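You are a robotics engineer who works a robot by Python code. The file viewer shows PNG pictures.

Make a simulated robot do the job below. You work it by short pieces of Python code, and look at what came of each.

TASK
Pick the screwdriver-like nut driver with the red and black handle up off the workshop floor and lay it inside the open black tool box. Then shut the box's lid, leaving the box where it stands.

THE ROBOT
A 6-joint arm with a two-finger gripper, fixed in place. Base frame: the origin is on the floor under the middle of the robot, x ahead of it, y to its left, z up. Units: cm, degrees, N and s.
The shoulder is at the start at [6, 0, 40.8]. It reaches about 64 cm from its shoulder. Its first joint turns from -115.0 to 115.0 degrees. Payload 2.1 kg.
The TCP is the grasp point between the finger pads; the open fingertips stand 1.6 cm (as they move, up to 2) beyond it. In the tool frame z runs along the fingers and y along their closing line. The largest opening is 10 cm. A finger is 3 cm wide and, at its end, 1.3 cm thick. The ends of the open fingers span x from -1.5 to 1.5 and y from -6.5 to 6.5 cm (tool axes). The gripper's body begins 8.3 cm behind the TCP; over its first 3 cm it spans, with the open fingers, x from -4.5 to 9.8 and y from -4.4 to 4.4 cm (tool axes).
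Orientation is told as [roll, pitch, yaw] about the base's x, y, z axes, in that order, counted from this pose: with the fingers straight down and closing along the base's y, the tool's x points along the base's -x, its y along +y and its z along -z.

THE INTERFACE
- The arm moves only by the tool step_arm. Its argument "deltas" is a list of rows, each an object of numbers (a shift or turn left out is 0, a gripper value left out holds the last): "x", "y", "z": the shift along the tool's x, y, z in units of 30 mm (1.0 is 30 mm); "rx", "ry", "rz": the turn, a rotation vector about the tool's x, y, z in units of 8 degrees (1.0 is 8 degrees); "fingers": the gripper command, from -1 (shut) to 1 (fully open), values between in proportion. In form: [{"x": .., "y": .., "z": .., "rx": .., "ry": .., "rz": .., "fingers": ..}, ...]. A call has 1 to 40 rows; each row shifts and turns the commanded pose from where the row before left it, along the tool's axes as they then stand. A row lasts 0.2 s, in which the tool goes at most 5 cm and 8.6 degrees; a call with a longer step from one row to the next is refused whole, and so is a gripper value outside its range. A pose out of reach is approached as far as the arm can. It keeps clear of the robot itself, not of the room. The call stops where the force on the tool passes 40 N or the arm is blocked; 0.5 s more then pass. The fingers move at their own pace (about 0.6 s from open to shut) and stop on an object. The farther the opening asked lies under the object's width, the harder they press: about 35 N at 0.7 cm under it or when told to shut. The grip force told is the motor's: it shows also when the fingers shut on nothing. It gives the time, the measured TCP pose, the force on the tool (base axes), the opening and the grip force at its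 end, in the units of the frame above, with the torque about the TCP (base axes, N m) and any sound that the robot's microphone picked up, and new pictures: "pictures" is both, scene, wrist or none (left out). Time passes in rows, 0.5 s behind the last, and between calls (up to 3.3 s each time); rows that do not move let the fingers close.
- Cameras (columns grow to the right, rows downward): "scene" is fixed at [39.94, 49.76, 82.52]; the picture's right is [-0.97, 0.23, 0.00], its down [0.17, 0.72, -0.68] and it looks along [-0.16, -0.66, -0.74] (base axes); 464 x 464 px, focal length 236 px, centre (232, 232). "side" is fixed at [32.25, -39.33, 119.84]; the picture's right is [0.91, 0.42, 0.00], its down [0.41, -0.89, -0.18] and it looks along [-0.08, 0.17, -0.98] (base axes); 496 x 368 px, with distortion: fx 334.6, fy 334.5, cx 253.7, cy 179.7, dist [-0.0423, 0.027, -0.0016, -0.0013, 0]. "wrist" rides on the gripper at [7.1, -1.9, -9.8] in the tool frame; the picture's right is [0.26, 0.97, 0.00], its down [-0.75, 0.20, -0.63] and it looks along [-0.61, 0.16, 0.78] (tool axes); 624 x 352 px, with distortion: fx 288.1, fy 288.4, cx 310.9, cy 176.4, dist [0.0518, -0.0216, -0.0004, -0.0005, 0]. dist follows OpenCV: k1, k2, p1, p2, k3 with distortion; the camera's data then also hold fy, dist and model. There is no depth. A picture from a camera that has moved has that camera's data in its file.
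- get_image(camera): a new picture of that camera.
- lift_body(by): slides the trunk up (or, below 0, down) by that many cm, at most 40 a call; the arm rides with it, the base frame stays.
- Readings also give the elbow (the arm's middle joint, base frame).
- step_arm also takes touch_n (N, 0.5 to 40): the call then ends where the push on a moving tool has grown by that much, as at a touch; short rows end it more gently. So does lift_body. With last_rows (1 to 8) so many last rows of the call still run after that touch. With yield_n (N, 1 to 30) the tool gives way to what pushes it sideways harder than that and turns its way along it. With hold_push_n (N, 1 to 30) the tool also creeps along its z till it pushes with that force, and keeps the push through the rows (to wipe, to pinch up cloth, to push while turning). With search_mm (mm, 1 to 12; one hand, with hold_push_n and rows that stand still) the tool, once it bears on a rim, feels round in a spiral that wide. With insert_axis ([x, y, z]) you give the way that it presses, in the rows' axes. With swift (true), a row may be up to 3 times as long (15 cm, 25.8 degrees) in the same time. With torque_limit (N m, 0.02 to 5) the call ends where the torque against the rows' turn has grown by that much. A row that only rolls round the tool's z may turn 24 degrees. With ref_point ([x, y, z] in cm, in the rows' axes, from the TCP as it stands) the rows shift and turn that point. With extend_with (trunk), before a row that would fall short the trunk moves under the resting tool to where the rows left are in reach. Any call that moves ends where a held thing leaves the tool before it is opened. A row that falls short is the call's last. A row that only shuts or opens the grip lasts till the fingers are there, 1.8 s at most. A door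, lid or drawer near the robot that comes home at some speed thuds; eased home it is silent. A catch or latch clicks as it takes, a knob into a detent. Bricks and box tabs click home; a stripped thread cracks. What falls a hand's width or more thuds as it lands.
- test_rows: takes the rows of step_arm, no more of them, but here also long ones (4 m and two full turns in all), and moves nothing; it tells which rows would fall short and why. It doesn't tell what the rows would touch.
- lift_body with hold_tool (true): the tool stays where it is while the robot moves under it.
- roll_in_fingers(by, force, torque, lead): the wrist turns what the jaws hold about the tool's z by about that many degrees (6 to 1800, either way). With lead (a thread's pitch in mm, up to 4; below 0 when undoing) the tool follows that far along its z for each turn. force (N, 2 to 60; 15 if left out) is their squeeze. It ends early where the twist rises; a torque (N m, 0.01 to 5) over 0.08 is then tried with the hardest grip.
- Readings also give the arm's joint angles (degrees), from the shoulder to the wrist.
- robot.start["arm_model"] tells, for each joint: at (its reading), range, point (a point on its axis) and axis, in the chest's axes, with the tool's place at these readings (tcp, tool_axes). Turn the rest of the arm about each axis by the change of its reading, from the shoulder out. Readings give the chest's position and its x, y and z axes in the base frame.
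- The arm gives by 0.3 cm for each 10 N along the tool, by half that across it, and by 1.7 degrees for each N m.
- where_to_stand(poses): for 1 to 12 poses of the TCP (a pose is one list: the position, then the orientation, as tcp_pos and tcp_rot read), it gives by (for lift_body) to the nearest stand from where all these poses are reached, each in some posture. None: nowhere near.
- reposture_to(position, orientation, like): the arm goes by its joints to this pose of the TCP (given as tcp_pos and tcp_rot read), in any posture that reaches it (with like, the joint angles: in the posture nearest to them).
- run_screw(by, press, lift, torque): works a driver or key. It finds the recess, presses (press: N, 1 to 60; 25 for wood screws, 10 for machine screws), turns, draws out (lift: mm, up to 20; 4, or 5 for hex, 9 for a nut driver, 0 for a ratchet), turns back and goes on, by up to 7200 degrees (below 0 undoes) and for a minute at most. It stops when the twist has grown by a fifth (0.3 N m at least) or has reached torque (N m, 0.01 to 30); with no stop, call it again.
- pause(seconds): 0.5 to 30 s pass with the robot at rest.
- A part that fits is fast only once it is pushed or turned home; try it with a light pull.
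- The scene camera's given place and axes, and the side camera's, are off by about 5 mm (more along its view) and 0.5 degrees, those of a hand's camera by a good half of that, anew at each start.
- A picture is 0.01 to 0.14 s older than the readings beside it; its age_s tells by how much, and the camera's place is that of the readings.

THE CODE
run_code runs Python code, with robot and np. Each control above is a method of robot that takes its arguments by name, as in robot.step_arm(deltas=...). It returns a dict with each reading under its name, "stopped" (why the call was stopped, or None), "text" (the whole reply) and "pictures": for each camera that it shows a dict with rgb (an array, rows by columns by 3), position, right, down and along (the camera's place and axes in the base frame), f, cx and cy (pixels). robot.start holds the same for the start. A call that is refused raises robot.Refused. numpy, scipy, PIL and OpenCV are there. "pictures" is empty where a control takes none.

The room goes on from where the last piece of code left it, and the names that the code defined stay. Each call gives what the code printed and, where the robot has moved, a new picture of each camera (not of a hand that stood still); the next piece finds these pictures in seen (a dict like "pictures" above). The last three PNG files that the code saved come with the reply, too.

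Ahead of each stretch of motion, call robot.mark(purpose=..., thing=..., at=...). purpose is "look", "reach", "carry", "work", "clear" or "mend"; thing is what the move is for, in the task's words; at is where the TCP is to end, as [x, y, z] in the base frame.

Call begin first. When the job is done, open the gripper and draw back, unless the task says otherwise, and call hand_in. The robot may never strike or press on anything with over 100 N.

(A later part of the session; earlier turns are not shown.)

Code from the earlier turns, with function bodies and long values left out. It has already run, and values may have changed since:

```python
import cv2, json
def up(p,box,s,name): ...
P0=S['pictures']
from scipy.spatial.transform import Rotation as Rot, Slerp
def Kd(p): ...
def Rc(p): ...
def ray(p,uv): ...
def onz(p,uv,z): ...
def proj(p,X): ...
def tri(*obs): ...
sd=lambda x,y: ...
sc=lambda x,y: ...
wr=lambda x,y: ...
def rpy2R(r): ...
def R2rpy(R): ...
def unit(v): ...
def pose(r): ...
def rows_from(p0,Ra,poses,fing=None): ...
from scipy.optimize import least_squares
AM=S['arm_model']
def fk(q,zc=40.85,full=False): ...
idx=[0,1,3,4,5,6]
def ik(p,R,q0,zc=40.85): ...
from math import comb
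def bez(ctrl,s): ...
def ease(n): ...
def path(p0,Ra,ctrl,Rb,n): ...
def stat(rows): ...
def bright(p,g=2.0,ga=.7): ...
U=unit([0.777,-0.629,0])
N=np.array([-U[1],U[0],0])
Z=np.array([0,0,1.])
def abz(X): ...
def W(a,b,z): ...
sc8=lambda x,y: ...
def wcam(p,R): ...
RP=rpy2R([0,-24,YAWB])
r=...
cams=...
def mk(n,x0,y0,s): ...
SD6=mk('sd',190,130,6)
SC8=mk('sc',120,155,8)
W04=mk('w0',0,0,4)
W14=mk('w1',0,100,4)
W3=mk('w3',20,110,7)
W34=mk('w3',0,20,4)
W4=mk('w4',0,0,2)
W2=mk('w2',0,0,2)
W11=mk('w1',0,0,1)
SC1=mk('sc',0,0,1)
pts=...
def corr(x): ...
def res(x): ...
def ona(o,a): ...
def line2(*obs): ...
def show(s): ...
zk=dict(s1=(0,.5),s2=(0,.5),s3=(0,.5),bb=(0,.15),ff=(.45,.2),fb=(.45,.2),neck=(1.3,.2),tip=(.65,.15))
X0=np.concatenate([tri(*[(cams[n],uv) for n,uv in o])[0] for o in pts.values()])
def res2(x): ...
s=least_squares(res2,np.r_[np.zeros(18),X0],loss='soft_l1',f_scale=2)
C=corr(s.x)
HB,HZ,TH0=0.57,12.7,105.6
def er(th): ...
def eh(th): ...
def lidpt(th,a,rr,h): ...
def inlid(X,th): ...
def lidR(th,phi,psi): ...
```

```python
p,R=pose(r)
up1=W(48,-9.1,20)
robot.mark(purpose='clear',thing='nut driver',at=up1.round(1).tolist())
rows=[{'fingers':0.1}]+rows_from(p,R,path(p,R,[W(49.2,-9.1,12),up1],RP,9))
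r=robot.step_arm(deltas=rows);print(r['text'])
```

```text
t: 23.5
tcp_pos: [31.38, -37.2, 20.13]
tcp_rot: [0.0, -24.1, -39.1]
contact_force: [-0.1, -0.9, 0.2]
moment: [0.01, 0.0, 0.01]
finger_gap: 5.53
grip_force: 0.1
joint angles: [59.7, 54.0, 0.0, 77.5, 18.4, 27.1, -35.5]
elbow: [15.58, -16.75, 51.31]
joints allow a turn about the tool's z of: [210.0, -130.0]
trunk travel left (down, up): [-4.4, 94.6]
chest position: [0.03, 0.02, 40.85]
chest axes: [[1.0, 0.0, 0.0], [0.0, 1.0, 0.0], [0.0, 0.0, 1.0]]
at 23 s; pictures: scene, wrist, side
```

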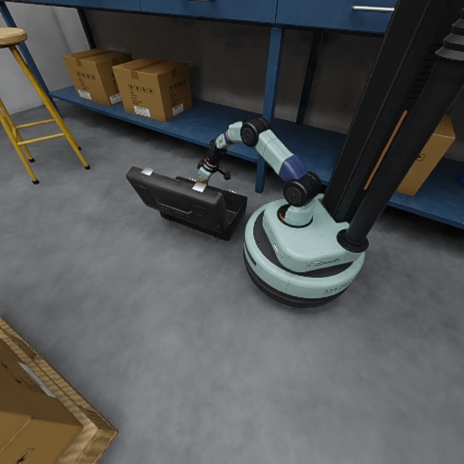

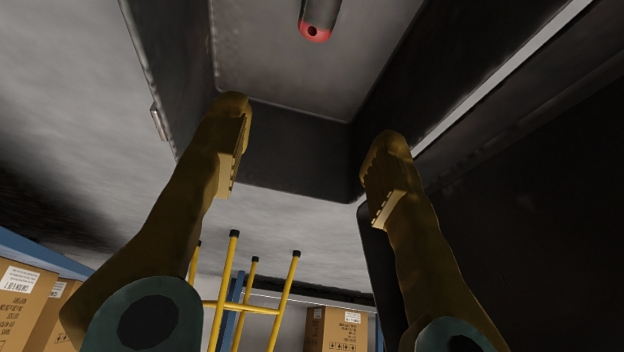

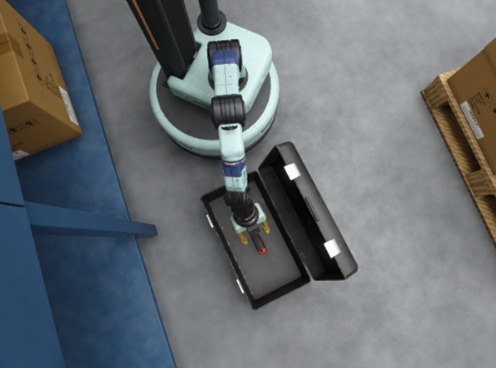

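```python
P6=dict(seen);r6=r
PHI,PSI=42,12
RH=lidR(TH0,PHI,PSI);GH=lidpt(TH0,45,10.45,8.4)
preH=GH-5.5*RH[:,2]
def handpts(gap):
    pts=[]
    for x in (-1.5,1.5):
        for sgn in (-1,1):
            pts+= [(x,sgn*(gap/2+1.5),1.9),(x,sgn*gap/2,1.9),(x,sgn*(gap/2+2),-3),(x,sgn*5.5,-6)]
    for x in (-4.5,2,6,9.8):
        for y in (-4.4,0,4.4):
            for z in (-8.3,-11.3): pts.append((x,y,z))
    return np.array(pts)
def dbox(v,lo,hi): return np.linalg.norm(np.maximum(0,np.maximum(np.array(lo)-v,v-np.array(hi))))
def clear_lid(p,R,th,gap): return min(dbox(inlid(p+R@h,th),(29.3,0,-1.2),(69,21.8,5.7)) for h in handpts(gap))
p,R=pose(r)
n=26
sl=Slerp([0,1],Rot.from_matrix([R,RH]))
ctrl=[p,W(46,-11,43),W(41,25,49),preH]
ss=ease(n)
ps=[(bez(ctrl,s_),sl(min(1,s_)**1.2).as_matrix()) for s_ in ss]
q=r['joint angles']
for a,B in ps:
    q,e=ik(a,B,q);_,_,jp=fk(q,full=True)
    arm=min(dbox(inlid(jp[3]+(jp[5]-jp[3])*t,TH0),(29.3,0,-1.2),(69,21.8,5.7)) for t in np.linspace(0,1,5))
    print(abz(a),q,e,round(clear_lid(a,B,TH0,5.5),1),round(arm,1))
rowsH=rows_from(p,R,ps);print(stat(rowsH));print(robot.test_rows(deltas=rowsH)['text'])
for th in np.linspace(TH0,0,10):
    q,e=ik(lidpt(th,45,10.45,8.4),lidR(th,PHI,PSI),q);print(round(th),q,e)
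```

```text
[47.78 -9.19 20.38] [ 59.7  53.4   0.   77.7  18.1  27.3 -35.2] 0.0 5.5 15.8
[47.72 -9.23 21.12] [ 59.6  52.    0.   78.4  16.9  27.7 -34.2] 0.0 5.8 16.0
[47.61 -9.23 22.31] [ 59.2  49.6   0.   79.5  14.7  28.3 -32.3] 0.0 6.1 16.3
[47.46 -9.13 23.89] [ 58.5  46.3   0.   81.1  11.5  28.9 -29.4] 0.0 6.5 16.7
[47.25 -8.82 25.79] [ 57.2  42.4   0.   83.2   6.9  29.5 -25.2] 0.0 6.8 17.1
[46.98 -8.23 27.92] [ 55.1  37.9   0.   85.5   1.   30.3 -19.6] 0.0 6.6 17.5
[46.66 -7.27 30.17] [ 52.   33.1   0.   88.   -6.3  31.5 -12.5] 0.0 6.0 18.0
[46.27 -5.9  32.41] [ 47.9  28.5   0.   90.3 -15.   33.4  -3.8] 0.0 5.0 18.7
[45.83 -4.11 34.52] [ 42.4  24.4   0.   92.3 -24.4  36.5   5.7] 0.0 4.2 19.4
[45.34 -1.92 36.4 ] [ 35.7  21.4   0.   93.5 -33.6  41.   15.3] 0.0 3.2 20.3
[44.83  0.58 37.92] [ 28.1  20.    0.   93.9 -41.8  46.9  24. ] 0.0 1.7 21.3
[44.29  3.28 38.99] [ 20.   20.4   0.   93.2 -48.7  53.8  31.2] 0.0 0.6 22.4
[43.76  6.05 39.55] [ 12.2  22.9   0.   91.5 -54.1  61.   37. ] 0.0 1.6 22.8
[43.26  8.73 39.54] [  5.2  27.1   0.   88.9 -58.4  67.8  41.3] 0.0 2.0 22.8
[42.79 11.19 38.96] [ -0.7  32.7   0.   85.8 -61.9  73.9  44.5] 0.0 1.9 22.7
[42.39 13.3  37.83] [ -5.4  39.4   0.   82.3 -64.9  79.1  47. ] 0.0 1.7 22.1
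[42.04 14.97 36.21] [ -8.9  46.6   0.   78.7 -67.6  83.4  49. ] 0.0 2.1 21.4
[41.77 16.15 34.19] [-11.3  54.2   0.   75.  -70.1  86.8  50.7] 0.0 3.2 20.5
[41.57 16.85 31.91] [-12.9  62.    0.   71.1 -72.4  89.6  52. ] 0.0 2.6 19.3
[41.43 17.12 29.48] [-13.8  69.9   0.   66.7 -74.7  91.8  53. ] 0.0 2.3 18.2
[41.35 17.05 27.08] [-14.1  77.6   0.   61.8 -76.9  93.8  53.4] 0.0 2.5 17.0
[41.32 16.74 24.85] [-14.1  85.1   0.   56.3 -78.9  95.4  53.2] 0.0 3.0 16.0
[41.31 16.33 22.94] [-13.8  91.8   0.   50.3 -80.8  96.6  52.3] 0.0 3.2 15.3
[41.31 15.93 21.48] [-13.4  97.6   0.   44.3 -82.4  97.6  50.8] 0.0 3.4 14.8
[41.32 15.65 20.56] [-13.1 101.6   0.   39.6 -83.5  98.2  49.3] 0.0 3.4 14.5
[41.32 15.55 20.25] [-13.  103.2   0.   37.7 -83.9  98.4  48.6] 0.0 3.4 14.4
(np.float64(2.9711361726787278), np.float64(6.086713067132375))
every row is in reach
106 [ -4.2  99.7   0.   45.  -90.7  92.8  52.3] 0.0
94 [ -1.8  80.5   0.   72.7 -88.6  83.9  68.5] 0.0
82 [  2.3  65.8   0.   90.7 -90.6  73.8  79.3] 0.0
70 [  8.4  53.4   0.  104.3 -95.7  62.8  88.2] 0.0
59 [  16.8   43.3    0.   114.2 -104.1   50.9   96.7] 0.0
47 [  27.6   36.1    0.   120.3 -117.    38.1  107. ] 0.0
35 [  40.    32.8    0.   122.1 -138.8   25.2  124.8] 0.0
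23 [  49.6   33.8    0.   118.2 -164.    14.8  149. ] 1.09
12 [  53.3   37.6    0.   108.8 -164.     3.2  153.1] 4.2
0 [ 72.6  48.1   0.  102.5 -83.8 -30.2  62.8] 0.0
at 23 s; pictures: scene, wrist, side
```

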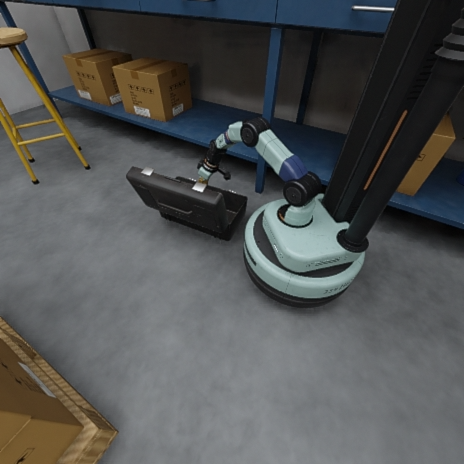

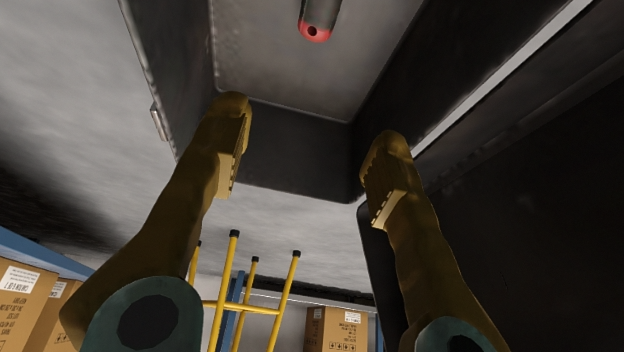

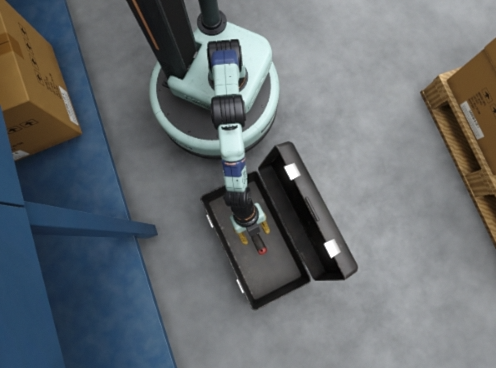

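```python
from scipy.optimize import minimize
qH,e=ik(preH,RH,[-13,103,0,38,96,-98,-131]);print(qH,e)
q=qH
for th in np.linspace(TH0,-3,16):
    q,e=ik(lidpt(th,45,10.45,8.4),lidR(th,PHI,PSI),q);print(round(th),q,e)
q0=np.array(r['joint angles'],float)
AX=[unit(AM['axis'][i]) for i in idx];PT=[np.array(AM['point'][i]) for i in idx];AT=np.array(AM['at'])[idx]
def fkv(Q):
    n=len(Q);Rr=np.tile(np.eye(3),(n,1,1));T=np.zeros((n,3));J=[]
    for k in range(6):
        J.append(Rr@PT[k]+T+[0,0,40.85])
        M=Rot.from_rotvec(np.radians(Q[:,k]-AT[k])[:,None]*AX[k]).as_matrix()
        T=T+np.einsum('nij,nj->ni',Rr,PT[k]-M@PT[k]);Rr=Rr@M
    return Rr@np.array(AM['tcp'])+T+[0,0,40.85],Rr@np.array(AM['tool_axes']).T,J
BL=np.array([U,er(TH0),eh(TH0)]);OL=W(0,HB,HZ)
def dl(X):
    v=(X-OL)@BL.T;d=np.maximum(np.array([29.3,0,-1.2])-v,v-np.array([69,21.8,5.7]))
    return np.linalg.norm(np.maximum(d,0),axis=-1)+np.minimum(d.max(-1),0)
HP=handpts(5.5);sv=np.linspace(0,1,50)
def Bm(sv,n): return np.array([comb(n,i)*sv**i*(1-sv)**(n-i) for i in range(n+1)]).T
def Qof(x,sv=sv): return Bm(sv,4)@np.vstack([q0[idx],x.reshape(3,6),qH[idx]])
def terms(x):
    Q=Qof(x);P,Rr,J=fkv(Q)
    H=P[:,None]+np.einsum('nij,kj->nki',Rr,HP);c=dl(H).min(1)
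    arm=np.min([dl(J[2]),dl(J[4]),dl((J[2]+J[4])/2),dl(J[5])],0)
    dp=np.linalg.norm(np.diff(P,axis=0),axis=1);dr=np.degrees(Rot.from_matrix(Rr[:-1].transpose(0,2,1)@Rr[1:]).magnitude())
    return Q,P,c,arm,dp,dr
need=np.interp(sv,[0,.8,1],[5,5,3.3])
def cost(x):
    Q,P,c,arm,dp,dr=terms(x)
    return np.r_[dp,0.4*dr,0.08*np.diff(Q,axis=0).ravel(),5*np.maximum(0,need-c),5*np.maximum(0,10-arm)]
x0=np.array([[60,40,100,20,-20,-35],[30,-10,110,60,-50,-70],[-20,40,90,110,-90,-120]],float).ravel()
o=least_squares(cost,x0);Q,P,c,arm,dp,dr=terms(o.x)
print(dp.sum(),dr.sum(),c.min(),arm.min())
for i in range(0,50,3): print(abz(P[i]),Q[i].round(),c[i].round(1))
```

```text
[ -13.   103.2    0.    37.7   96.1  -98.4 -131.4] 0.0
106 [  -4.2   99.7    0.    45.    89.3  -92.8 -127.7] 0.0
98 [  -2.9   86.9    0.    64.    91.1  -87.5 -116.7] 0.0
91 [  -1.    76.8    0.    77.4   91.2  -81.6 -108.7] 0.0
84 [   1.6   67.8    0.    88.4   89.9  -75.4 -102.2] 0.0
77 [  4.9  59.8   0.   97.5  87.5 -68.8 -96.4] 0.0
69 [  9.   52.5   0.  105.3  83.8 -61.9 -91.1] 0.0
62 [ 14.1  46.1   0.  111.6  78.8 -54.6 -85.9] 0.0
55 [ 20.   40.6   0.  116.6  72.4 -46.9 -80.4] 0.0
48 [ 26.8  36.4   0.  120.   64.1 -38.9 -73.8] 0.0
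40 [ 34.3  33.7   0.  121.8  52.7 -30.8 -64.8] 0.0
33 [ 42.2  32.6   0.  122.   35.8 -23.3 -50.4] 0.0
26 [ 50.   33.3   0.  120.5   9.1 -17.8 -26.2] 0.0
19 [ 57.3  35.6   0.  117.4 -26.5 -16.6   7.5] 0.0
11 [ 63.9  39.5   0.  112.8 -56.9 -20.1  36.4] 0.0
4 [ 69.7  44.6   0.  106.7 -76.  -26.2  55. ] 0.0
-3 [ 74.5  50.8   0.   99.3 -88.2 -33.1  67.5] 0.0
64.38410420950946 104.9628533616046 3.415397137211774 12.456115144831863
[47.77 -9.15 20.05] [ 60.  54.  78.  18.  27. -36.] 5.4
[46.86 -8.77 23.12] [ 60.  44.  93.  33.  17. -54.] 5.9
[46.4  -8.27 26.92] [ 58.  33. 104.  47.   8. -70.] 6.4
[46.08 -7.42 30.88] [ 54.  24. 113.  59.  -1. -83.] 5.9
[45.82 -6.09 34.66] [ 48.  17. 117.  70. -10. -95.] 5.3
[45.64 -4.25 38.  ] [  40.   12.  119.   79.  -19. -105.] 5.0
[45.57 -1.94 40.73] [  33.    9.  118.   87.  -28. -113.] 5.4
[45.59  0.8  42.71] [  25.    9.  115.   93.  -36. -120.] 5.0
[45.69  3.93 43.84] [  17.   11.  110.   99.  -45. -125.] 5.1
[45.76  7.33 44.07] [   9.   16.  103.  102.  -54. -128.] 5.9
[45.7  10.85 43.31] [   2.   24.   95.  105.  -63. -130.] 6.0
[45.41 14.21 41.52] [  -4.   34.   86.  106.  -71. -131.] 5.1
[44.85 17.01 38.71] [  -9.   46.   76.  106.  -79. -132.] 5.1
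[44.05 18.86 35.02] [ -12.   59.   66.  105.  -86. -132.] 5.6
[43.1  19.42 30.7 ] [ -14.   73.   56.  103.  -92. -131.] 4.6
[42.18 18.56 26.12] [ -15.   86.   48.  100.  -96. -131.] 4.3
[41.46 16.43 21.64] [ -14.   99.   40.   97.  -98. -131.] 3.8
at 23 s; pictures: none, as the robot has not moved
```

```python
def jpath(x,n):
    fine=np.linspace(0,1,400);Q=Qof(x,fine);P,Rr,_=fkv(Q)
    d=np.hypot(np.linalg.norm(np.diff(P,axis=0),axis=1)/5,np.degrees(Rot.from_matrix(Rr[:-1].transpose(0,2,1)@Rr[1:]).magnitude())/8.6)
    L=np.r_[0,np.cumsum(d)];s_=np.interp(ease(n),L/L[-1],fine);Q=Qof(x,s_);P,Rr,_=fkv(Q);return Q,list(zip(P,Rr))
p,R=pose(r)
print(fk(q0)[0]-p, np.degrees(Rot.from_matrix(fk(q0)[1].T@R).magnitude()))
Q,psF=jpath(o.x,24)
print(Q.round())
arc=[(lidpt(th,45,10.45,8.4),lidR(th,PHI,PSI)) for th in np.linspace(TH0,0,14)]
print(stat(rows_from(p,R,psF)))
t=robot.test_rows(deltas=rows_from(p,R,psF+arc));print('flip:',t)
print('plain:',robot.test_rows(deltas=rows_from(p,R,ps+arc))['text'])
```

```text
[-0.00714323  0.03651239 -0.08310516] 0.13005648952169752
[[  60.   53.   79.   20.   26.  -37.]
 [  60.   51.   83.   23.   24.  -41.]
 [  60.   47.   88.   28.   20.  -48.]
 [  60.   43.   94.   34.   16.  -55.]
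 [  59.   37.  100.   41.   11.  -64.]
 [  57.   32.  106.   49.    6.  -72.]
 [  54.   26.  111.   57.    0.  -81.]
 [  50.   20.  116.   65.   -6.  -90.]
 [  45.   15.  119.   74.  -14. -100.]
 [  37.   10.  119.   83.  -23. -109.]
 [  26.    8.  116.   92.  -34. -118.]
 [  15.   12.  109.  100.  -48. -125.]
 [   5.   21.   98.  104.  -60. -129.]
 [  -3.   32.   87.  106.  -70. -131.]
 [  -8.   44.   77.  106.  -78. -132.]
 [ -12.   56.   68.  105.  -85. -132.]
 [ -14.   67.   60.  104.  -90. -131.]
 [ -15.   77.   54.  102.  -93. -131.]
 [ -15.   85.   49.  101.  -96. -131.]
 [ -15.   92.   44.   99.  -97. -131.]
 [ -14.   97.   41.   98.  -98. -131.]
 [ -14.  100.   39.   97.  -98. -131.]
 [ -13.  103.   38.   96.  -98. -131.]
 [ -13.  103.   38.   96.  -98. -131.]]
(np.float64(4.89333710947856), np.float64(6.8821218411766))
flip: {'stopped': None, 'text': 'every row is in reach', 'every row is in reach': '', 'pictures': {}}
plain: would fall short: row 37, 38, 39, 40 (row 37: joint 4 at its end (1 is at the shoulder); short by 0.8 cm and 3.0 degrees; another posture of the arm reaches the last pose; with extend_with the robot looks for a place from which the rows are in reach)
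at 23 s; pictures: scene, wrist, side
```

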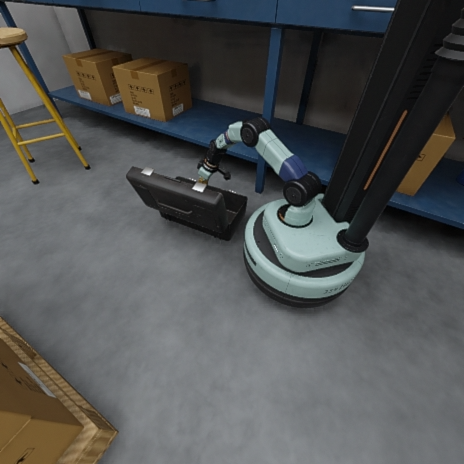

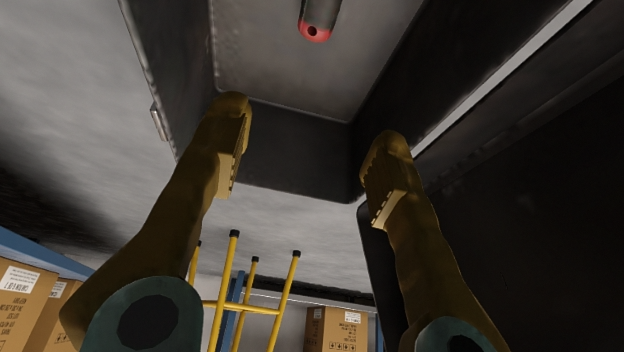

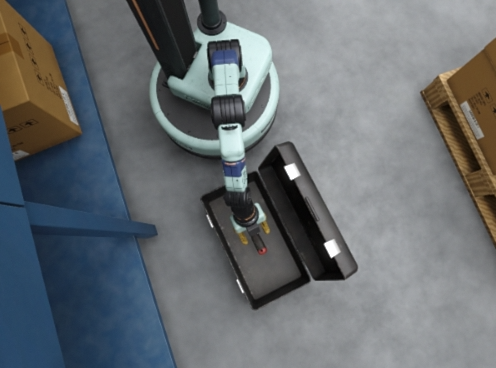

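```python
Q,psF=jpath(o.x,26)
t=robot.test_rows(deltas=rows_from(p,R,psF+arc))['text'];print(t)
if 'every row' in t:
    robot.mark(purpose='reach',thing="box's lid",at=GH.round(1).tolist())
    r=robot.step_arm(deltas=rows_from(p,R,psF,fing=[-0.12]*26));print(r['text'],inlid(r['tcp_pos'],TH0),inlid(preH,TH0))
```

```text
every row is in reach
t: 29.0
tcp_pos: [41.82, -13.92, 20.17]
tcp_rot: [-92.8, 2.4, 3.0]
contact_force: [0.4, -0.9, 0.5]
moment: [0.0, -0.02, 0.03]
finger_gap: 4.45
grip_force: 0.1
joint angles: [-12.9, 103.3, 0.0, 38.0, 95.8, -98.2, -131.0]
elbow: [26.1, 4.33, 32.97]
joints allow a turn about the tool's z of: [300.0, -40.0]
trunk travel left (down, up): [-4.4, 94.6]
chest position: [0.03, 0.02, 40.85]
chest axes: [[1.0, 0.0, -0.0001], [0.0, 1.0, -0.0002], [0.0001, 0.0002, 1.0]] [41.26 11.21 12.37] [41.32 11.3  12.4 ]
at 29 s; pictures: scene, wrist, side
```

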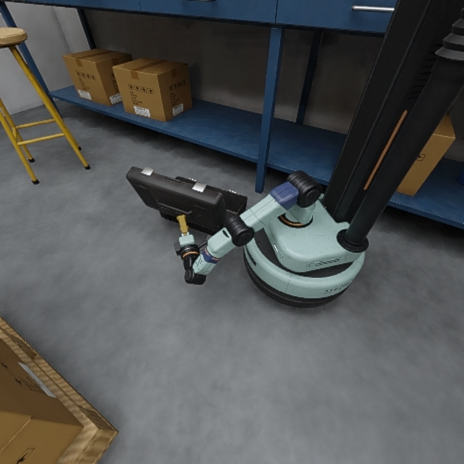

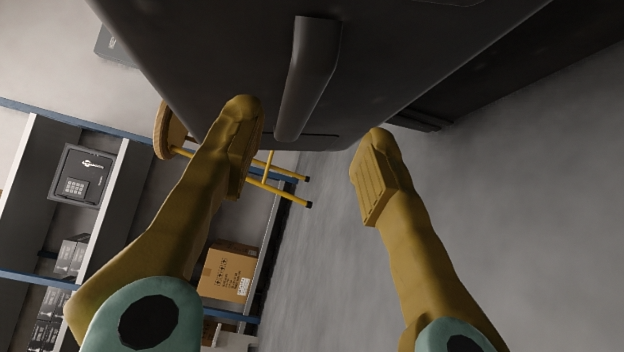

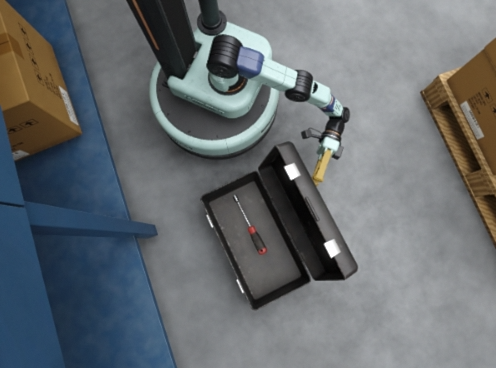

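```python
P7=dict(seen);r7=r
up(bright(P7['wrist'],3),(200,0,420,240),5,'a.png')
cams['w7']=P7['wrist'];cams['w6']=P6['wrist'];C=corr(s.x)
def T(*o_): return tri(*[(C[n],uv) for n,uv in o_])
W7=mk('w7',0,0,1)
for nm,o_ in dict(f1=(W7(295,16),W3(130,300)),f2=(W7(343,21),W3(183,125)),far=(W7(297,140),W3(1015,675))).items():
    X,e=T(*o_);print(nm,inlid(X,TH0),e)
def L2(*o_):
    x,e=line2(*o_);return inlid(W(0,*x),TH0)[1:],e
print('top back',L2(W34(190,0),W34(745,660),W14(0,563),W14(380,672),W7(553,0),W7(385,121)))
print('bar lower edge',L2(W3(480,215),W3(1000,665),W7(334,73),W7(299,137)))
print('bar upper edge',L2(W3(450,400),W3(930,760),W7(290,62),W7(274,133)))
print('top front',L2(W7(86,0),W7(165,100),W04(1050,350),W04(300,915),SD6(622,85),SD6(1005,812)))
```

```text
f1 [40.86 11.73  5.98] [0.08, 0.08]
f2 [41.02  9.51  5.85] [0.07, 0.07]
far [56.96  9.34  7.1 ] [0.08, 0.08]
top back (array([0.69, 5.47]), array([-0.15,  0.04, -0.  , -0.  ,  0.  ,  0.11]))
bar lower edge (array([9.61, 7.5 ]), array([-0.06,  0.06,  0.  , -0.01]))
bar upper edge (array([11.87,  7.42]), array([-0.1,  0.1, -0. , -0. ]))
top front (array([20.28,  5.23]), array([ 0.03, -0.03,  0.03, -0.  , -0.17,  0.14]))
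at 29 s; pictures: a.png
```

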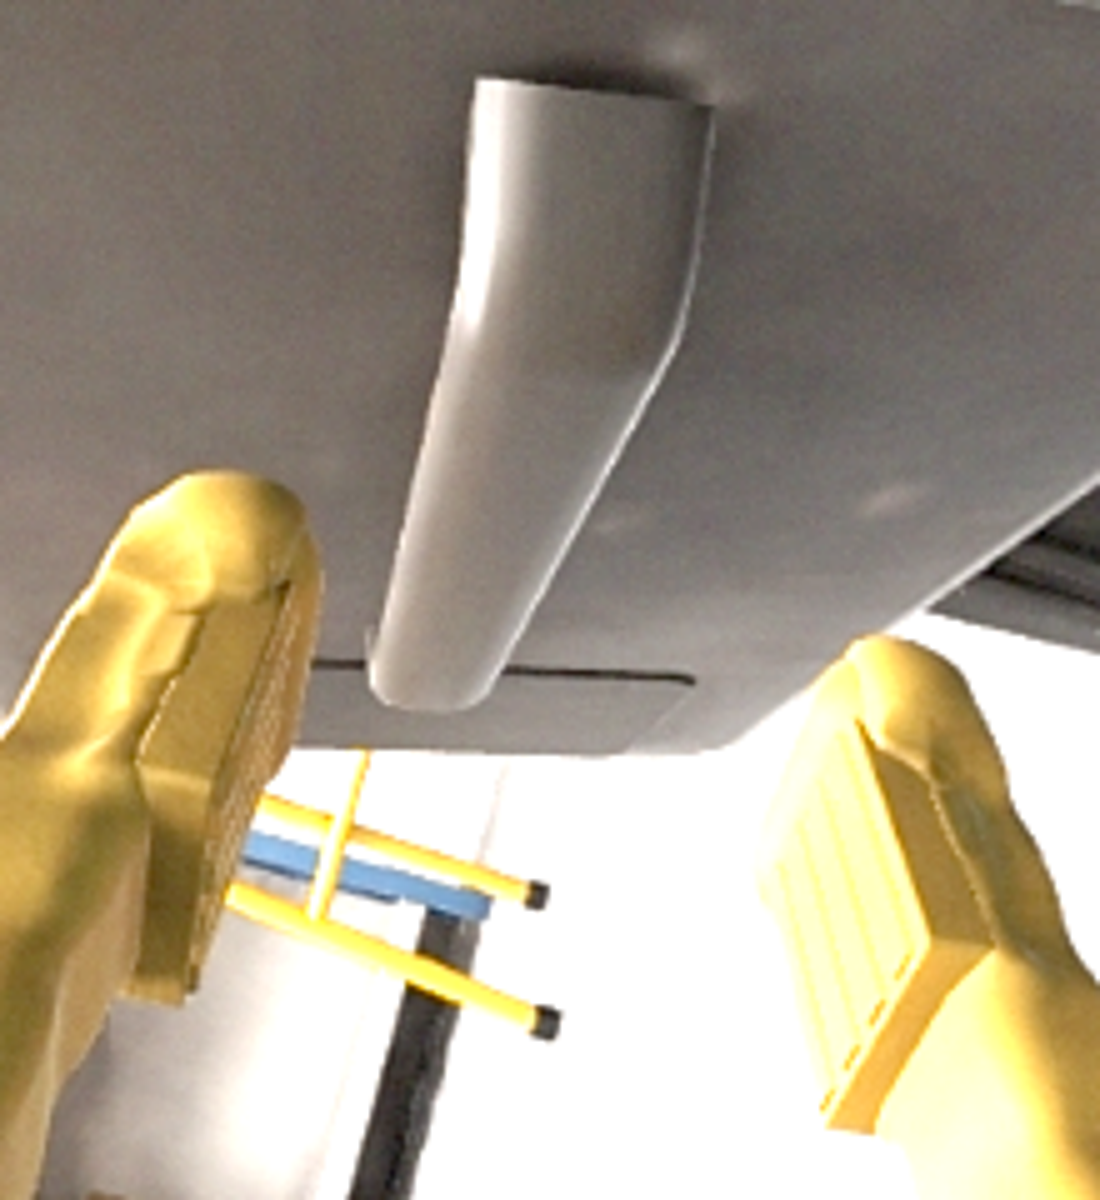

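```python
PHI,PSI=43,3
RH=lidR(TH0,PHI,PSI);GH=lidpt(TH0,44.3,10.7,8.2)
p,R=pose(r)
ps=path(p,R,[GH],RH,8)
arc=[(lidpt(th,44.3,10.7,8.2),lidR(th,PHI,PSI)) for th in np.linspace(TH0,-3,24)]
q=r['joint angles']
for a,B in arc[::2]:
    q,e=ik(a,B,q);print(q,e)
t=robot.test_rows(deltas=rows_from(p,R,ps+arc))['text'];print(t)
if 'every row' in t:
    robot.mark(purpose='reach',thing="box's lid",at=GH.round(1).tolist())
    r=robot.step_arm(deltas=rows_from(p,R,ps),touch_n=5,pictures='wrist');print(r['text'],inlid(r['tcp_pos'],TH0))
    up(bright(r['pictures']['wrist'],3),(150,0,470,280),4,'a.png')
    if not r['stopped']:
        r=robot.step_arm(deltas=[{'fingers':-1}]);print(r['text'],inlid(r['tcp_pos'],TH0))
```

```text
[  -4.4  104.1    0.    43.1   84.7  -97.5 -131.8] 0.0
[  -3.    88.     0.    67.1   88.1  -91.7 -117.1] 0.0
[  -0.6   75.7    0.    83.2   88.3  -84.4 -106.9] 0.0
[  2.9  64.9   0.   96.   86.2 -76.6 -98.5] 0.0
[  7.8  55.4   0.  106.5  81.8 -68.3 -91.1] 0.0
[ 14.1  47.2   0.  114.8  75.2 -59.5 -84. ] 0.0
[ 22.   40.6   0.  120.9  66.1 -50.1 -76.4] 0.0
[ 31.3  36.    0.  124.4  53.6 -40.5 -66.8] 0.0
[ 41.4  34.    0.  125.2  35.9 -31.2 -52.7] 0.0
[ 51.5  34.8   0.  123.3   9.6 -24.1 -30. ] 0.0
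[ 60.7  38.3   0.  118.8 -24.9 -21.8   1.9] 0.0
[ 68.6  44.    0.  111.8 -56.3 -25.   31.8] 0.0
every row is in reach
t: 31.8
tcp_pos: [41.62, -18.98, 20.67]
tcp_rot: [-99.3, 8.4, 3.3]
contact_force: [0.7, -0.4, -0.1]
moment: [0.01, 0.02, 0.01]
finger_gap: 4.45
grip_force: 0.0
joint angles: [-4.4, 104.6, 0.0, 42.3, 84.8, -97.6, -131.9]
elbow: [26.21, 1.6, 32.64]
joints allow a turn about the tool's z of: [300.0, -40.0]
trunk travel left (down, up): [-4.4, 94.6]
chest position: [0.03, 0.02, 40.85]
chest axes: [[1.0, 0.0, 0.0], [0.0, 1.0, -0.0001], [0.0, 0.0001, 1.0]] [44.29 10.6   8.32]
t: 32.5
tcp_pos: [41.48, -18.99, 20.69]
tcp_rot: [-99.2, 8.4, 3.3]
contact_force: [0.1, -0.1, -0.9]
mean force: [0.11, 0.08, -0.04]
moment: [0.04, -0.02, -0.04]
finger_gap: 2.22
grip_force: 35.1
joint angles: [-4.3, 104.5, 0.0, 42.5, 84.7, -97.5, -131.8]
elbow: [25.98, 1.3, 32.6]
joints allow a turn about the tool's z of: [300.0, -40.0]
trunk travel left (down, up): [-4.4, 94.6]
chest position: [0.03, 0.02, 40.85]
chest axes: [[1.0, 0.0, 0.0], [0.0, 1.0, -0.0001], [0.0, 0.0001, 1.0]] [44.19 10.59  8.22]
at 33 s; pictures: scene, wrist, side, a.png
```

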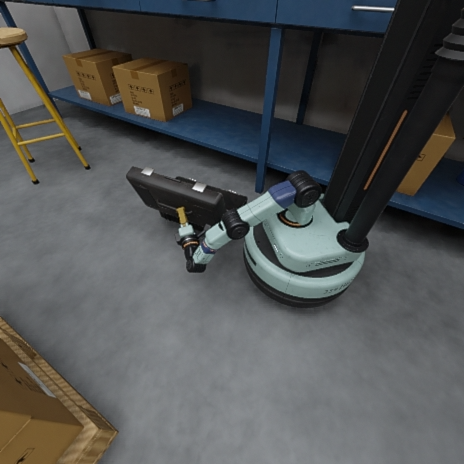

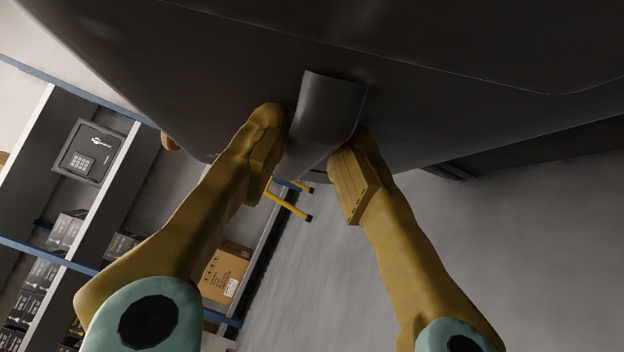

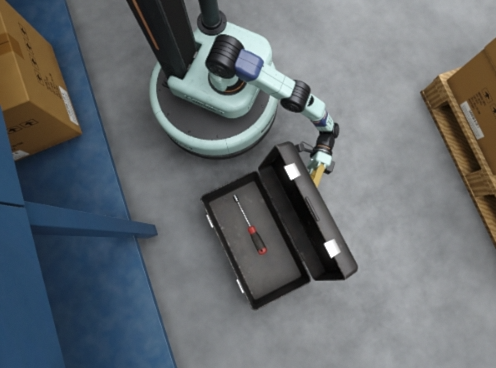

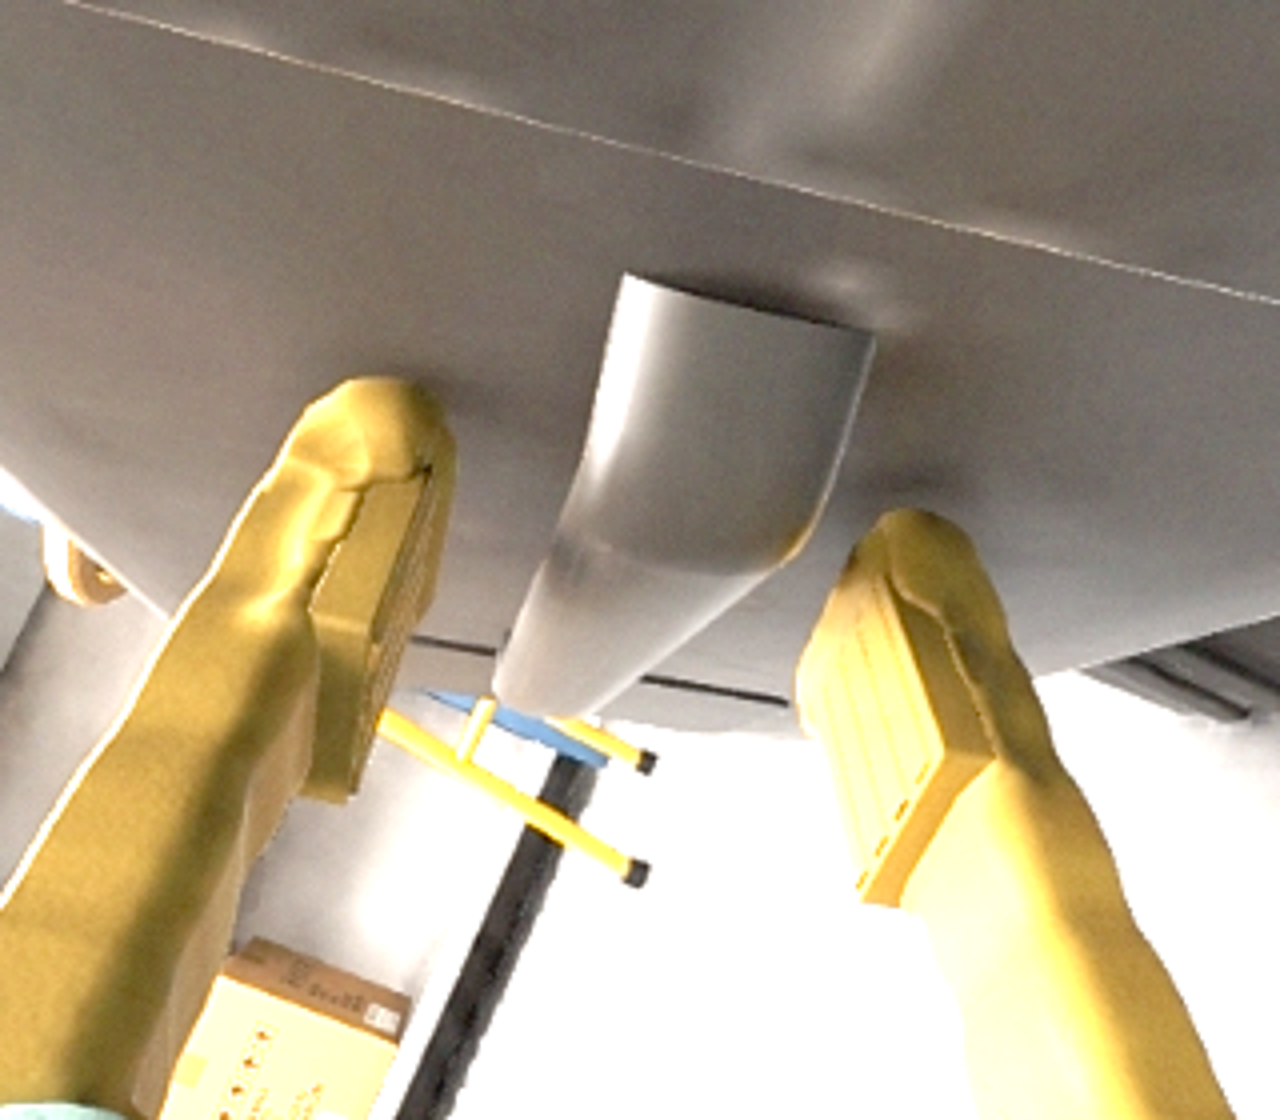

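```python
P8=dict(seen);r8=r
pg,Rg=pose(r)
def onarc(th):
    M=Rot.from_rotvec(U*np.radians(TH0-th)).as_matrix();O=W(0,HB,HZ)
    return O+M@(pg-O),M@Rg
print(inlid(onarc(40)[0],40))
assert np.allclose(inlid(onarc(40)[0],40),inlid(pg,TH0),atol=.05)
robot.mark(purpose='work',thing="box's lid",at=onarc(0)[0].round(1).tolist())
ps=[onarc(th) for th in np.linspace(TH0,60,21)[1:]]
r=robot.step_arm(deltas=rows_from(pg,Rg,ps),touch_n=18);print(r['text'],inlid(r['tcp_pos'],60),abz(r['contact_force']),abz(r['moment']))
```

```text
[44.19 10.59  8.22]
t: 37.3
tcp_pos: [36.09, -26.0, 26.03]
tcp_rot: [-63.9, -21.8, -1.0]
contact_force: [0.2, 1.1, -10.7]
moment: [0.35, -0.14, -0.01]
finger_gap: 2.22
grip_force: 34.6
joint angles: [13.0, 48.0, 0.0, 113.7, 76.6, -60.4, -85.3]
elbow: [23.69, -4.04, 53.4]
joints allow a turn about the tool's z of: [250.0, -80.0]
trunk travel left (down, up): [-4.4, 94.6]
chest position: [0.07, -0.01, 40.85]
chest axes: [[1.0, 0.0001, -0.0014], [-0.0001, 1.0, 0.001], [0.0014, -0.001, 1.0]] [44.41 10.58  8.34] [ -0.54   0.98 -10.7 ] [ 0.36  0.11 -0.01]
at 37 s; pictures: scene, wrist, side
```

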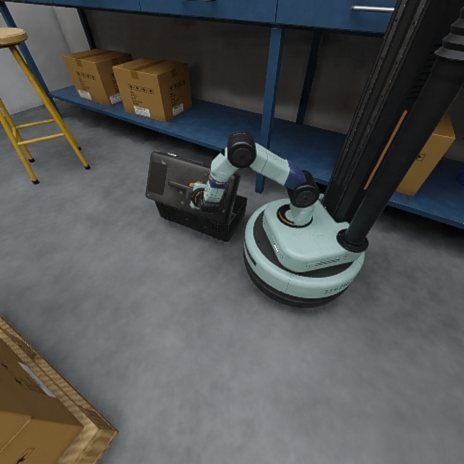

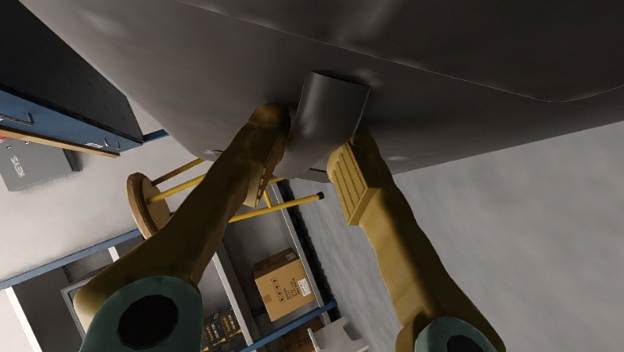

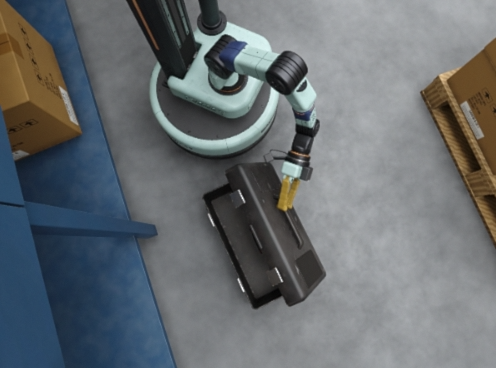

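```python
P9=dict(seen);r9=r
def shift(A,B,box):
    x0,y0,x1,y1=box
    g=lambda p:cv2.GaussianBlur(cv2.cvtColor(p['rgb'],cv2.COLOR_RGB2GRAY).astype(np.float32),(0,0),.7)
    M=np.array([[1,0,x0],[0,1,y0]],np.float32)
    cc,M=cv2.findTransformECC(g(A)[y0:y1,x0:x1],g(B),M,cv2.MOTION_TRANSLATION,(3,100,1e-6),None,1)
    return (M[:,2]-[x0,y0]).round(2),round(cc,3)
def boxshift(PX):
    for nm,c,b in [('front near','side',(194,189,214,210)),('front far','side',(246,298,264,315)),('back near foot','scene',(218,234,238,246)),('back far foot','scene',(156,212,175,226)),('front near rim','scene',(240,192,253,208)),('ref','side',(140,215,165,245)),('ref','scene',(250,180,270,198))]:
        try: print(nm,c,shift(P0[c],PX[c],b))
        except Exception as e: print(nm,'fail')
boxshift(P9)
print('handle in hand',shift(P8['wrist'],P9['wrist'],(295,60,375,100)))
up(np.hstack([bright(P[ 'scene'],1.6)[140:250,135:260] for P in (P0,P9)]),(0,0,250,110),6,'a.png')
up(np.hstack([bright(P[ 'side'],1.4)[150:320,190:340] for P in (P0,P9)]),(0,0,300,170),5,'b.png')
```

```text
front near side (array([ 2.02, -1.2 ]), 0.986)
front far side (array([ 0.49, -0.83]), 0.998)
back near foot scene (array([-0.57,  0.58]), 0.991)
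back far foot scene (array([-1.02, -0.48]), 0.986)
front near rim scene (array([-0.44,  0.71]), 0.996)
ref side (array([0.04, 0.08]), 0.999)
ref scene (array([-0.04,  0.14]), 0.994)
handle in hand (array([7.69, 3.04]), 0.89)
at 37 s; pictures: a.png, b.png
```

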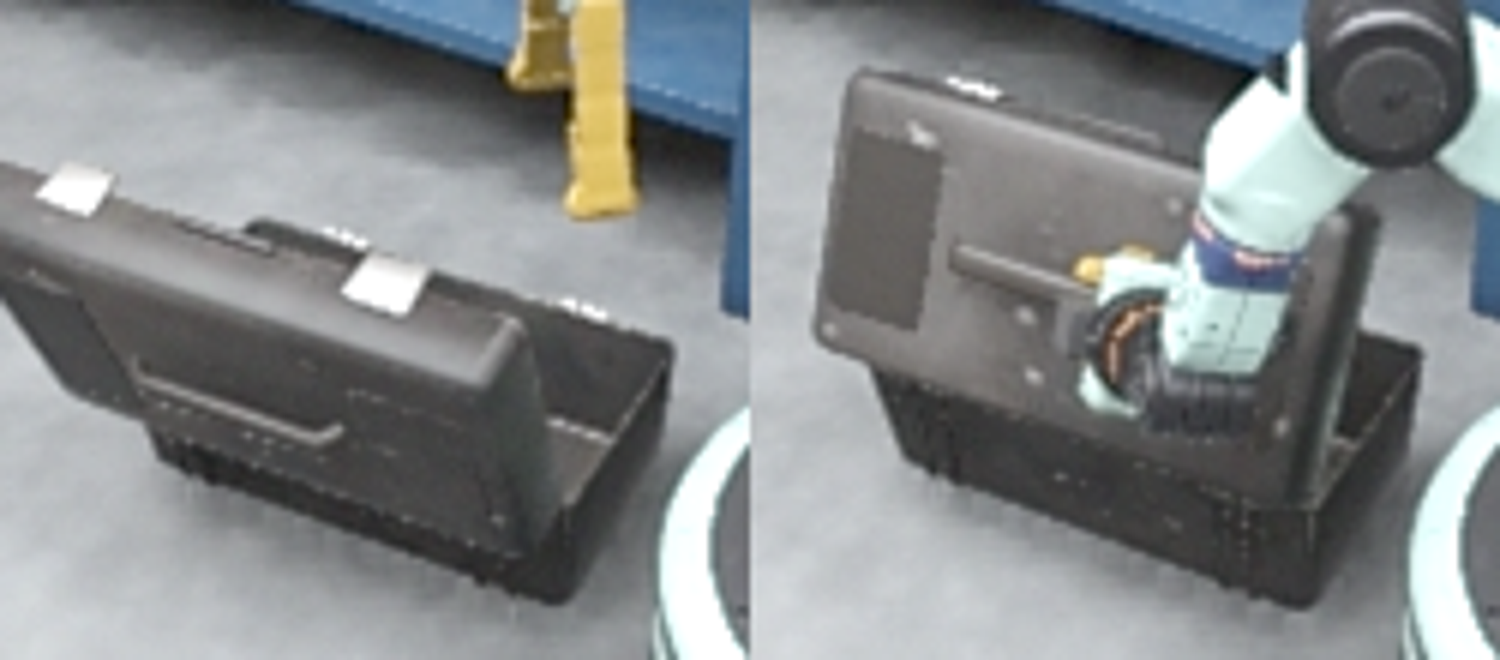

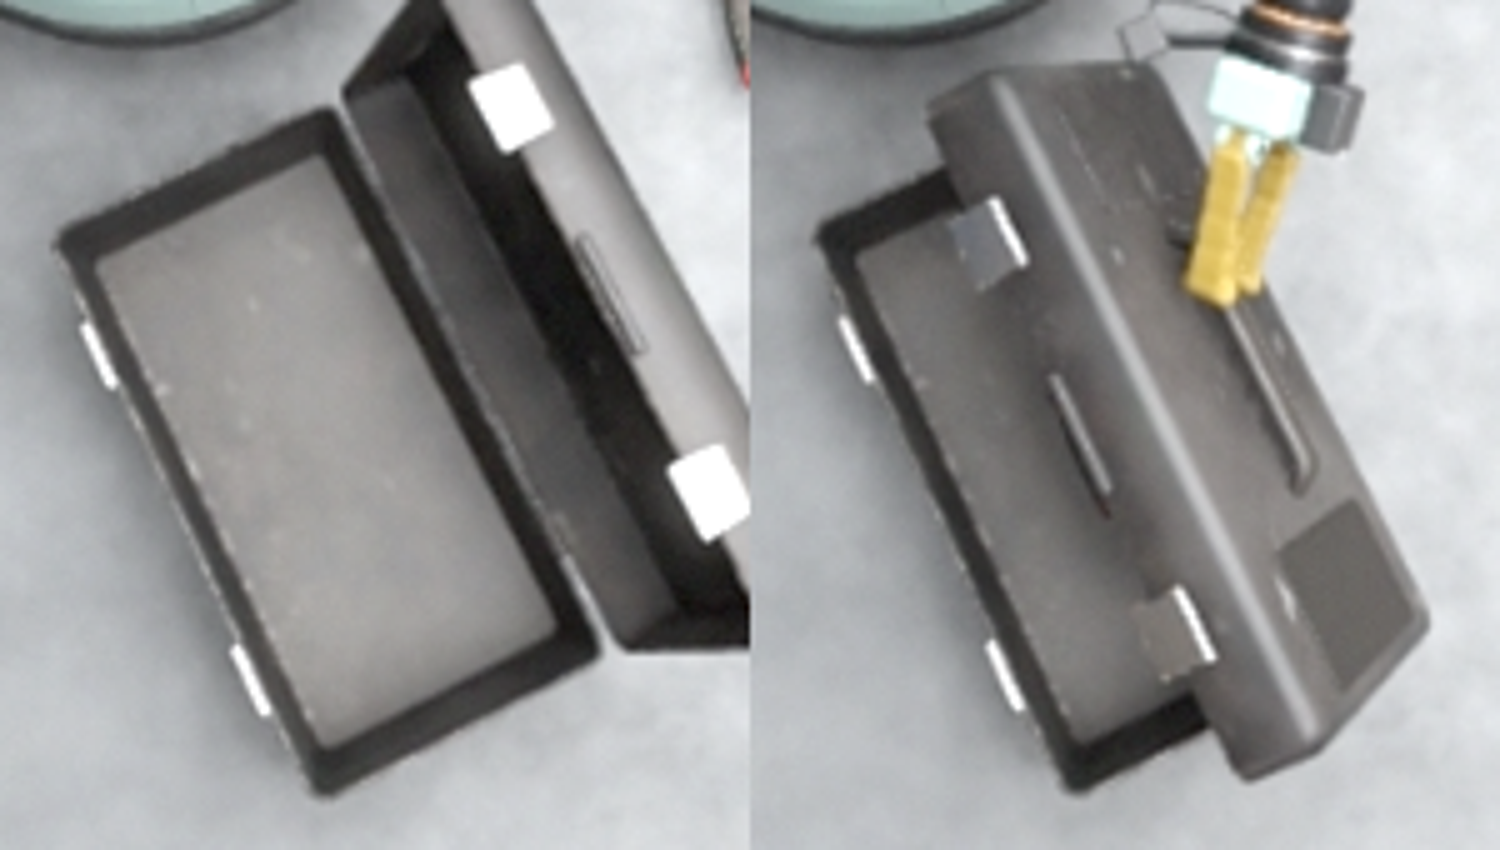

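```python
O_old=W(0,0.84,12.22);O_new=W(0,1.25,12.22)
def onarc2(th):
    M=Rot.from_rotvec(U*np.radians(TH0-th)).as_matrix()
    return O_new+M@(pg-O_old),M@Rg
pc,Rcmd=onarc(60)
off=pc-onarc2(60)[0];print(abz(off),abz(onarc2(0)[0]))
ths=np.linspace(60,14,21)[1:]
ps=[(onarc2(th)[0]+off*max(0,1-(i+1)/3),onarc2(th)[1]) for i,th in enumerate(ths)]
robot.mark(purpose='work',thing="box's lid",at=onarc2(0)[0].round(1).tolist())
r=robot.step_arm(deltas=rows_from(pc,Rcmd,ps),touch_n=22);print(r['text'],abz(r['tcp_pos']),abz(ps[-1][0]),abz(r['contact_force']),abz(r['moment']))
```

```text
[ 0.   -0.15  0.34] [44.19 -9.73 20.05]
t: 42.2
tcp_pos: [29.68, -33.74, 22.77]
tcp_rot: [-15.2, -42.0, -28.4]
contact_force: [0.9, 2.3, -7.7]
moment: [0.03, -0.08, 0.22]
finger_gap: 2.22
grip_force: 35.1
joint angles: [57.3, 38.2, 0.0, 120.5, -12.0, -23.1, -10.1]
elbow: [14.57, -13.38, 56.13]
joints allow a turn about the tool's z of: [180.0, -160.0]
trunk travel left (down, up): [-4.4, 94.6]
chest position: [0.05, -0.01, 40.85]
chest axes: [[1.0, 0.0002, -0.0007], [-0.0002, 1.0, 0.0008], [0.0007, -0.0008, 1.0]] [44.3  -7.55 22.77] [44.19 -7.51 22.48] [-0.75  2.35 -7.7 ] [ 0.07 -0.04  0.22]
at 42 s; pictures: scene, wrist, side
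```

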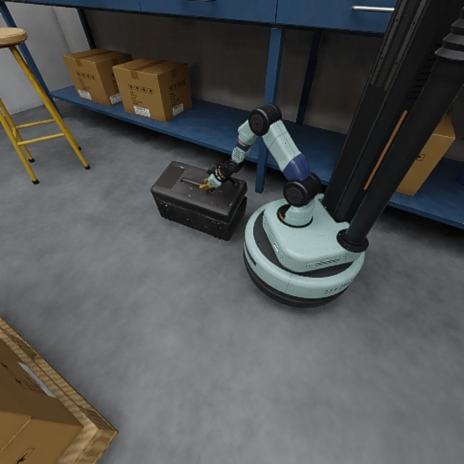

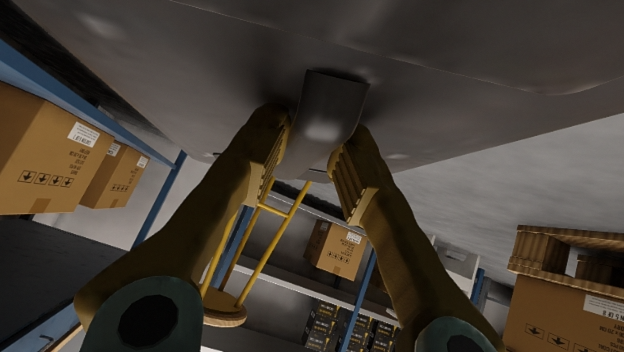

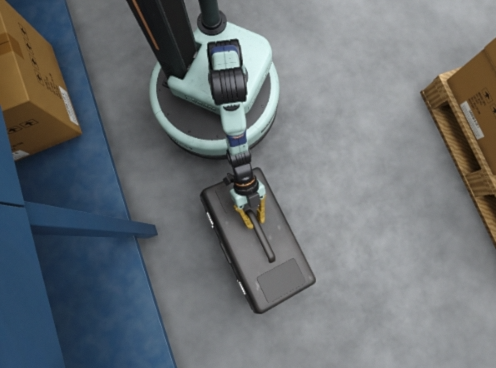

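```python
P10=dict(seen)
pc,Rcmd=onarc2(14)
ths=[12,10,8,6.5,5,4,3,2,1,0,-1,-2,-3,-4]
ps=[onarc2(th) if th>=0 else (onarc2(0)[0]+Z*0.19*th,onarc2(0)[1]) for th in ths]
robot.mark(purpose='work',thing="box's lid",at=onarc2(0)[0].round(1).tolist())
r=robot.step_arm(deltas=rows_from(pc,Rcmd,ps),touch_n=15);print(r['text'],abz(r['tcp_pos']),abz(r['contact_force']),abz(r['moment']))
```

```text
t: 45.5
tcp_pos: [28.29, -35.21, 20.32]
tcp_rot: [3.0, -43.3, -41.1]
contact_force: [1.0, 0.8, -4.8]
moment: [-0.16, 0.01, 0.13]
finger_gap: 2.22
grip_force: 35.5
joint angles: [68.8, 45.9, 0.0, 111.5, -54.4, -26.5, 30.0]
elbow: [12.59, -16.54, 54.01]
joints allow a turn about the tool's z of: [140.0, -200.0]
trunk travel left (down, up): [-4.4, 94.6]
chest position: [0.05, 0.0, 40.84]
chest axes: [[1.0, 0.0, -0.0006], [0.0, 1.0, 0.0007], [0.0006, -0.0007, 1.0]]
heard: click
stopped in row 14: the force on the tool changed by as much as was asked; the commanded pose now lies on the row's line, as far along as the tool got [44.14 -9.57 20.32] [ 0.27  1.25 -4.8 ] [-0.13 -0.09  0.13]
at 45 s; pictures: scene, wrist, side
```

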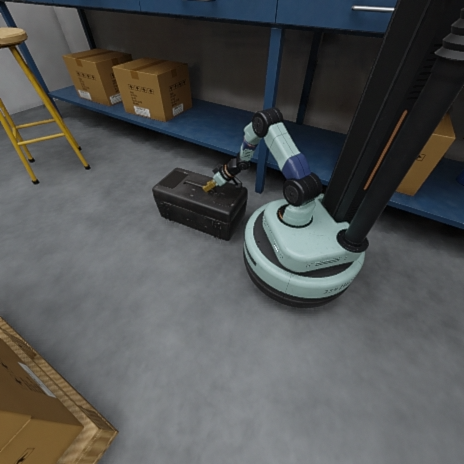

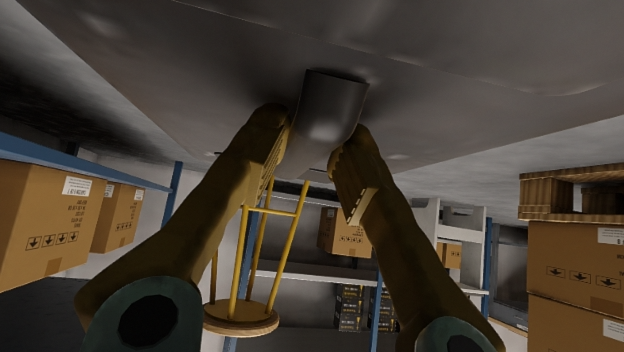

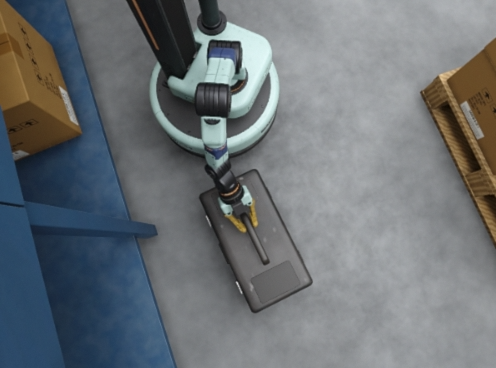

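```python
P11=dict(seen)
up(bright(P11['scene'],2.2),(140,150,260,250),9,'a.png')
up(bright(P11['side'],1.5),(185,160,325,325),6,'b.png')
print('handle in hand',shift(P8['wrist'],P11['wrist'],(295,60,375,100)))
p,R=pose(r);print('turned by',Rot.from_matrix(R@Rg.T).as_rotvec(degrees=True)@np.array([U,N,Z]).T)
for tg in (W(38,-9.6,33),W(40,-9.6,35),W(42,-9.6,36)):
    q=r['joint angles']
    for a,B in path(p,R,[p+Z*5,tg],R,5): q,e=ik(a,B,q);print(q,e)
```

```text
Traceback (most recent call last):
  File "code29", line 5, in <module>
    print('handle in hand',shift(P8['wrist'],P11['wrist'],(295,60,375,100)))
                           ~~~~~^^^^^^^^^^^^^^^^^^^^^^^^^^^^^^^^^^^^^^^^^^^
  File "code26", line 7, in shift
    cc,M=cv2.findTransformECC(g(A)[y0:y1,x0:x1],g(B),M,cv2.MOTION_TRANSLATION,(3,100,1e-6),None,1)
         ~~~~~~~~~~~~~~~~~~~~^^^^^^^^^^^^^^^^^^^^^^^^^^^^^^^^^^^^^^^^^^^^^^^^^^^^^^^^^^^^^^^^^^^^^
cv2.error: OpenCV(4.12.0) /io/opencv/modules/video/src/ecc.cpp:589: error: (-7:Iterations do not converge) The algorithm stopped before its convergence. The correlation is going to be minimized. Images may be uncorrelated or non-overlapped in function 'findTransformECC'
at 45 s; pictures: a.png, b.png
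```

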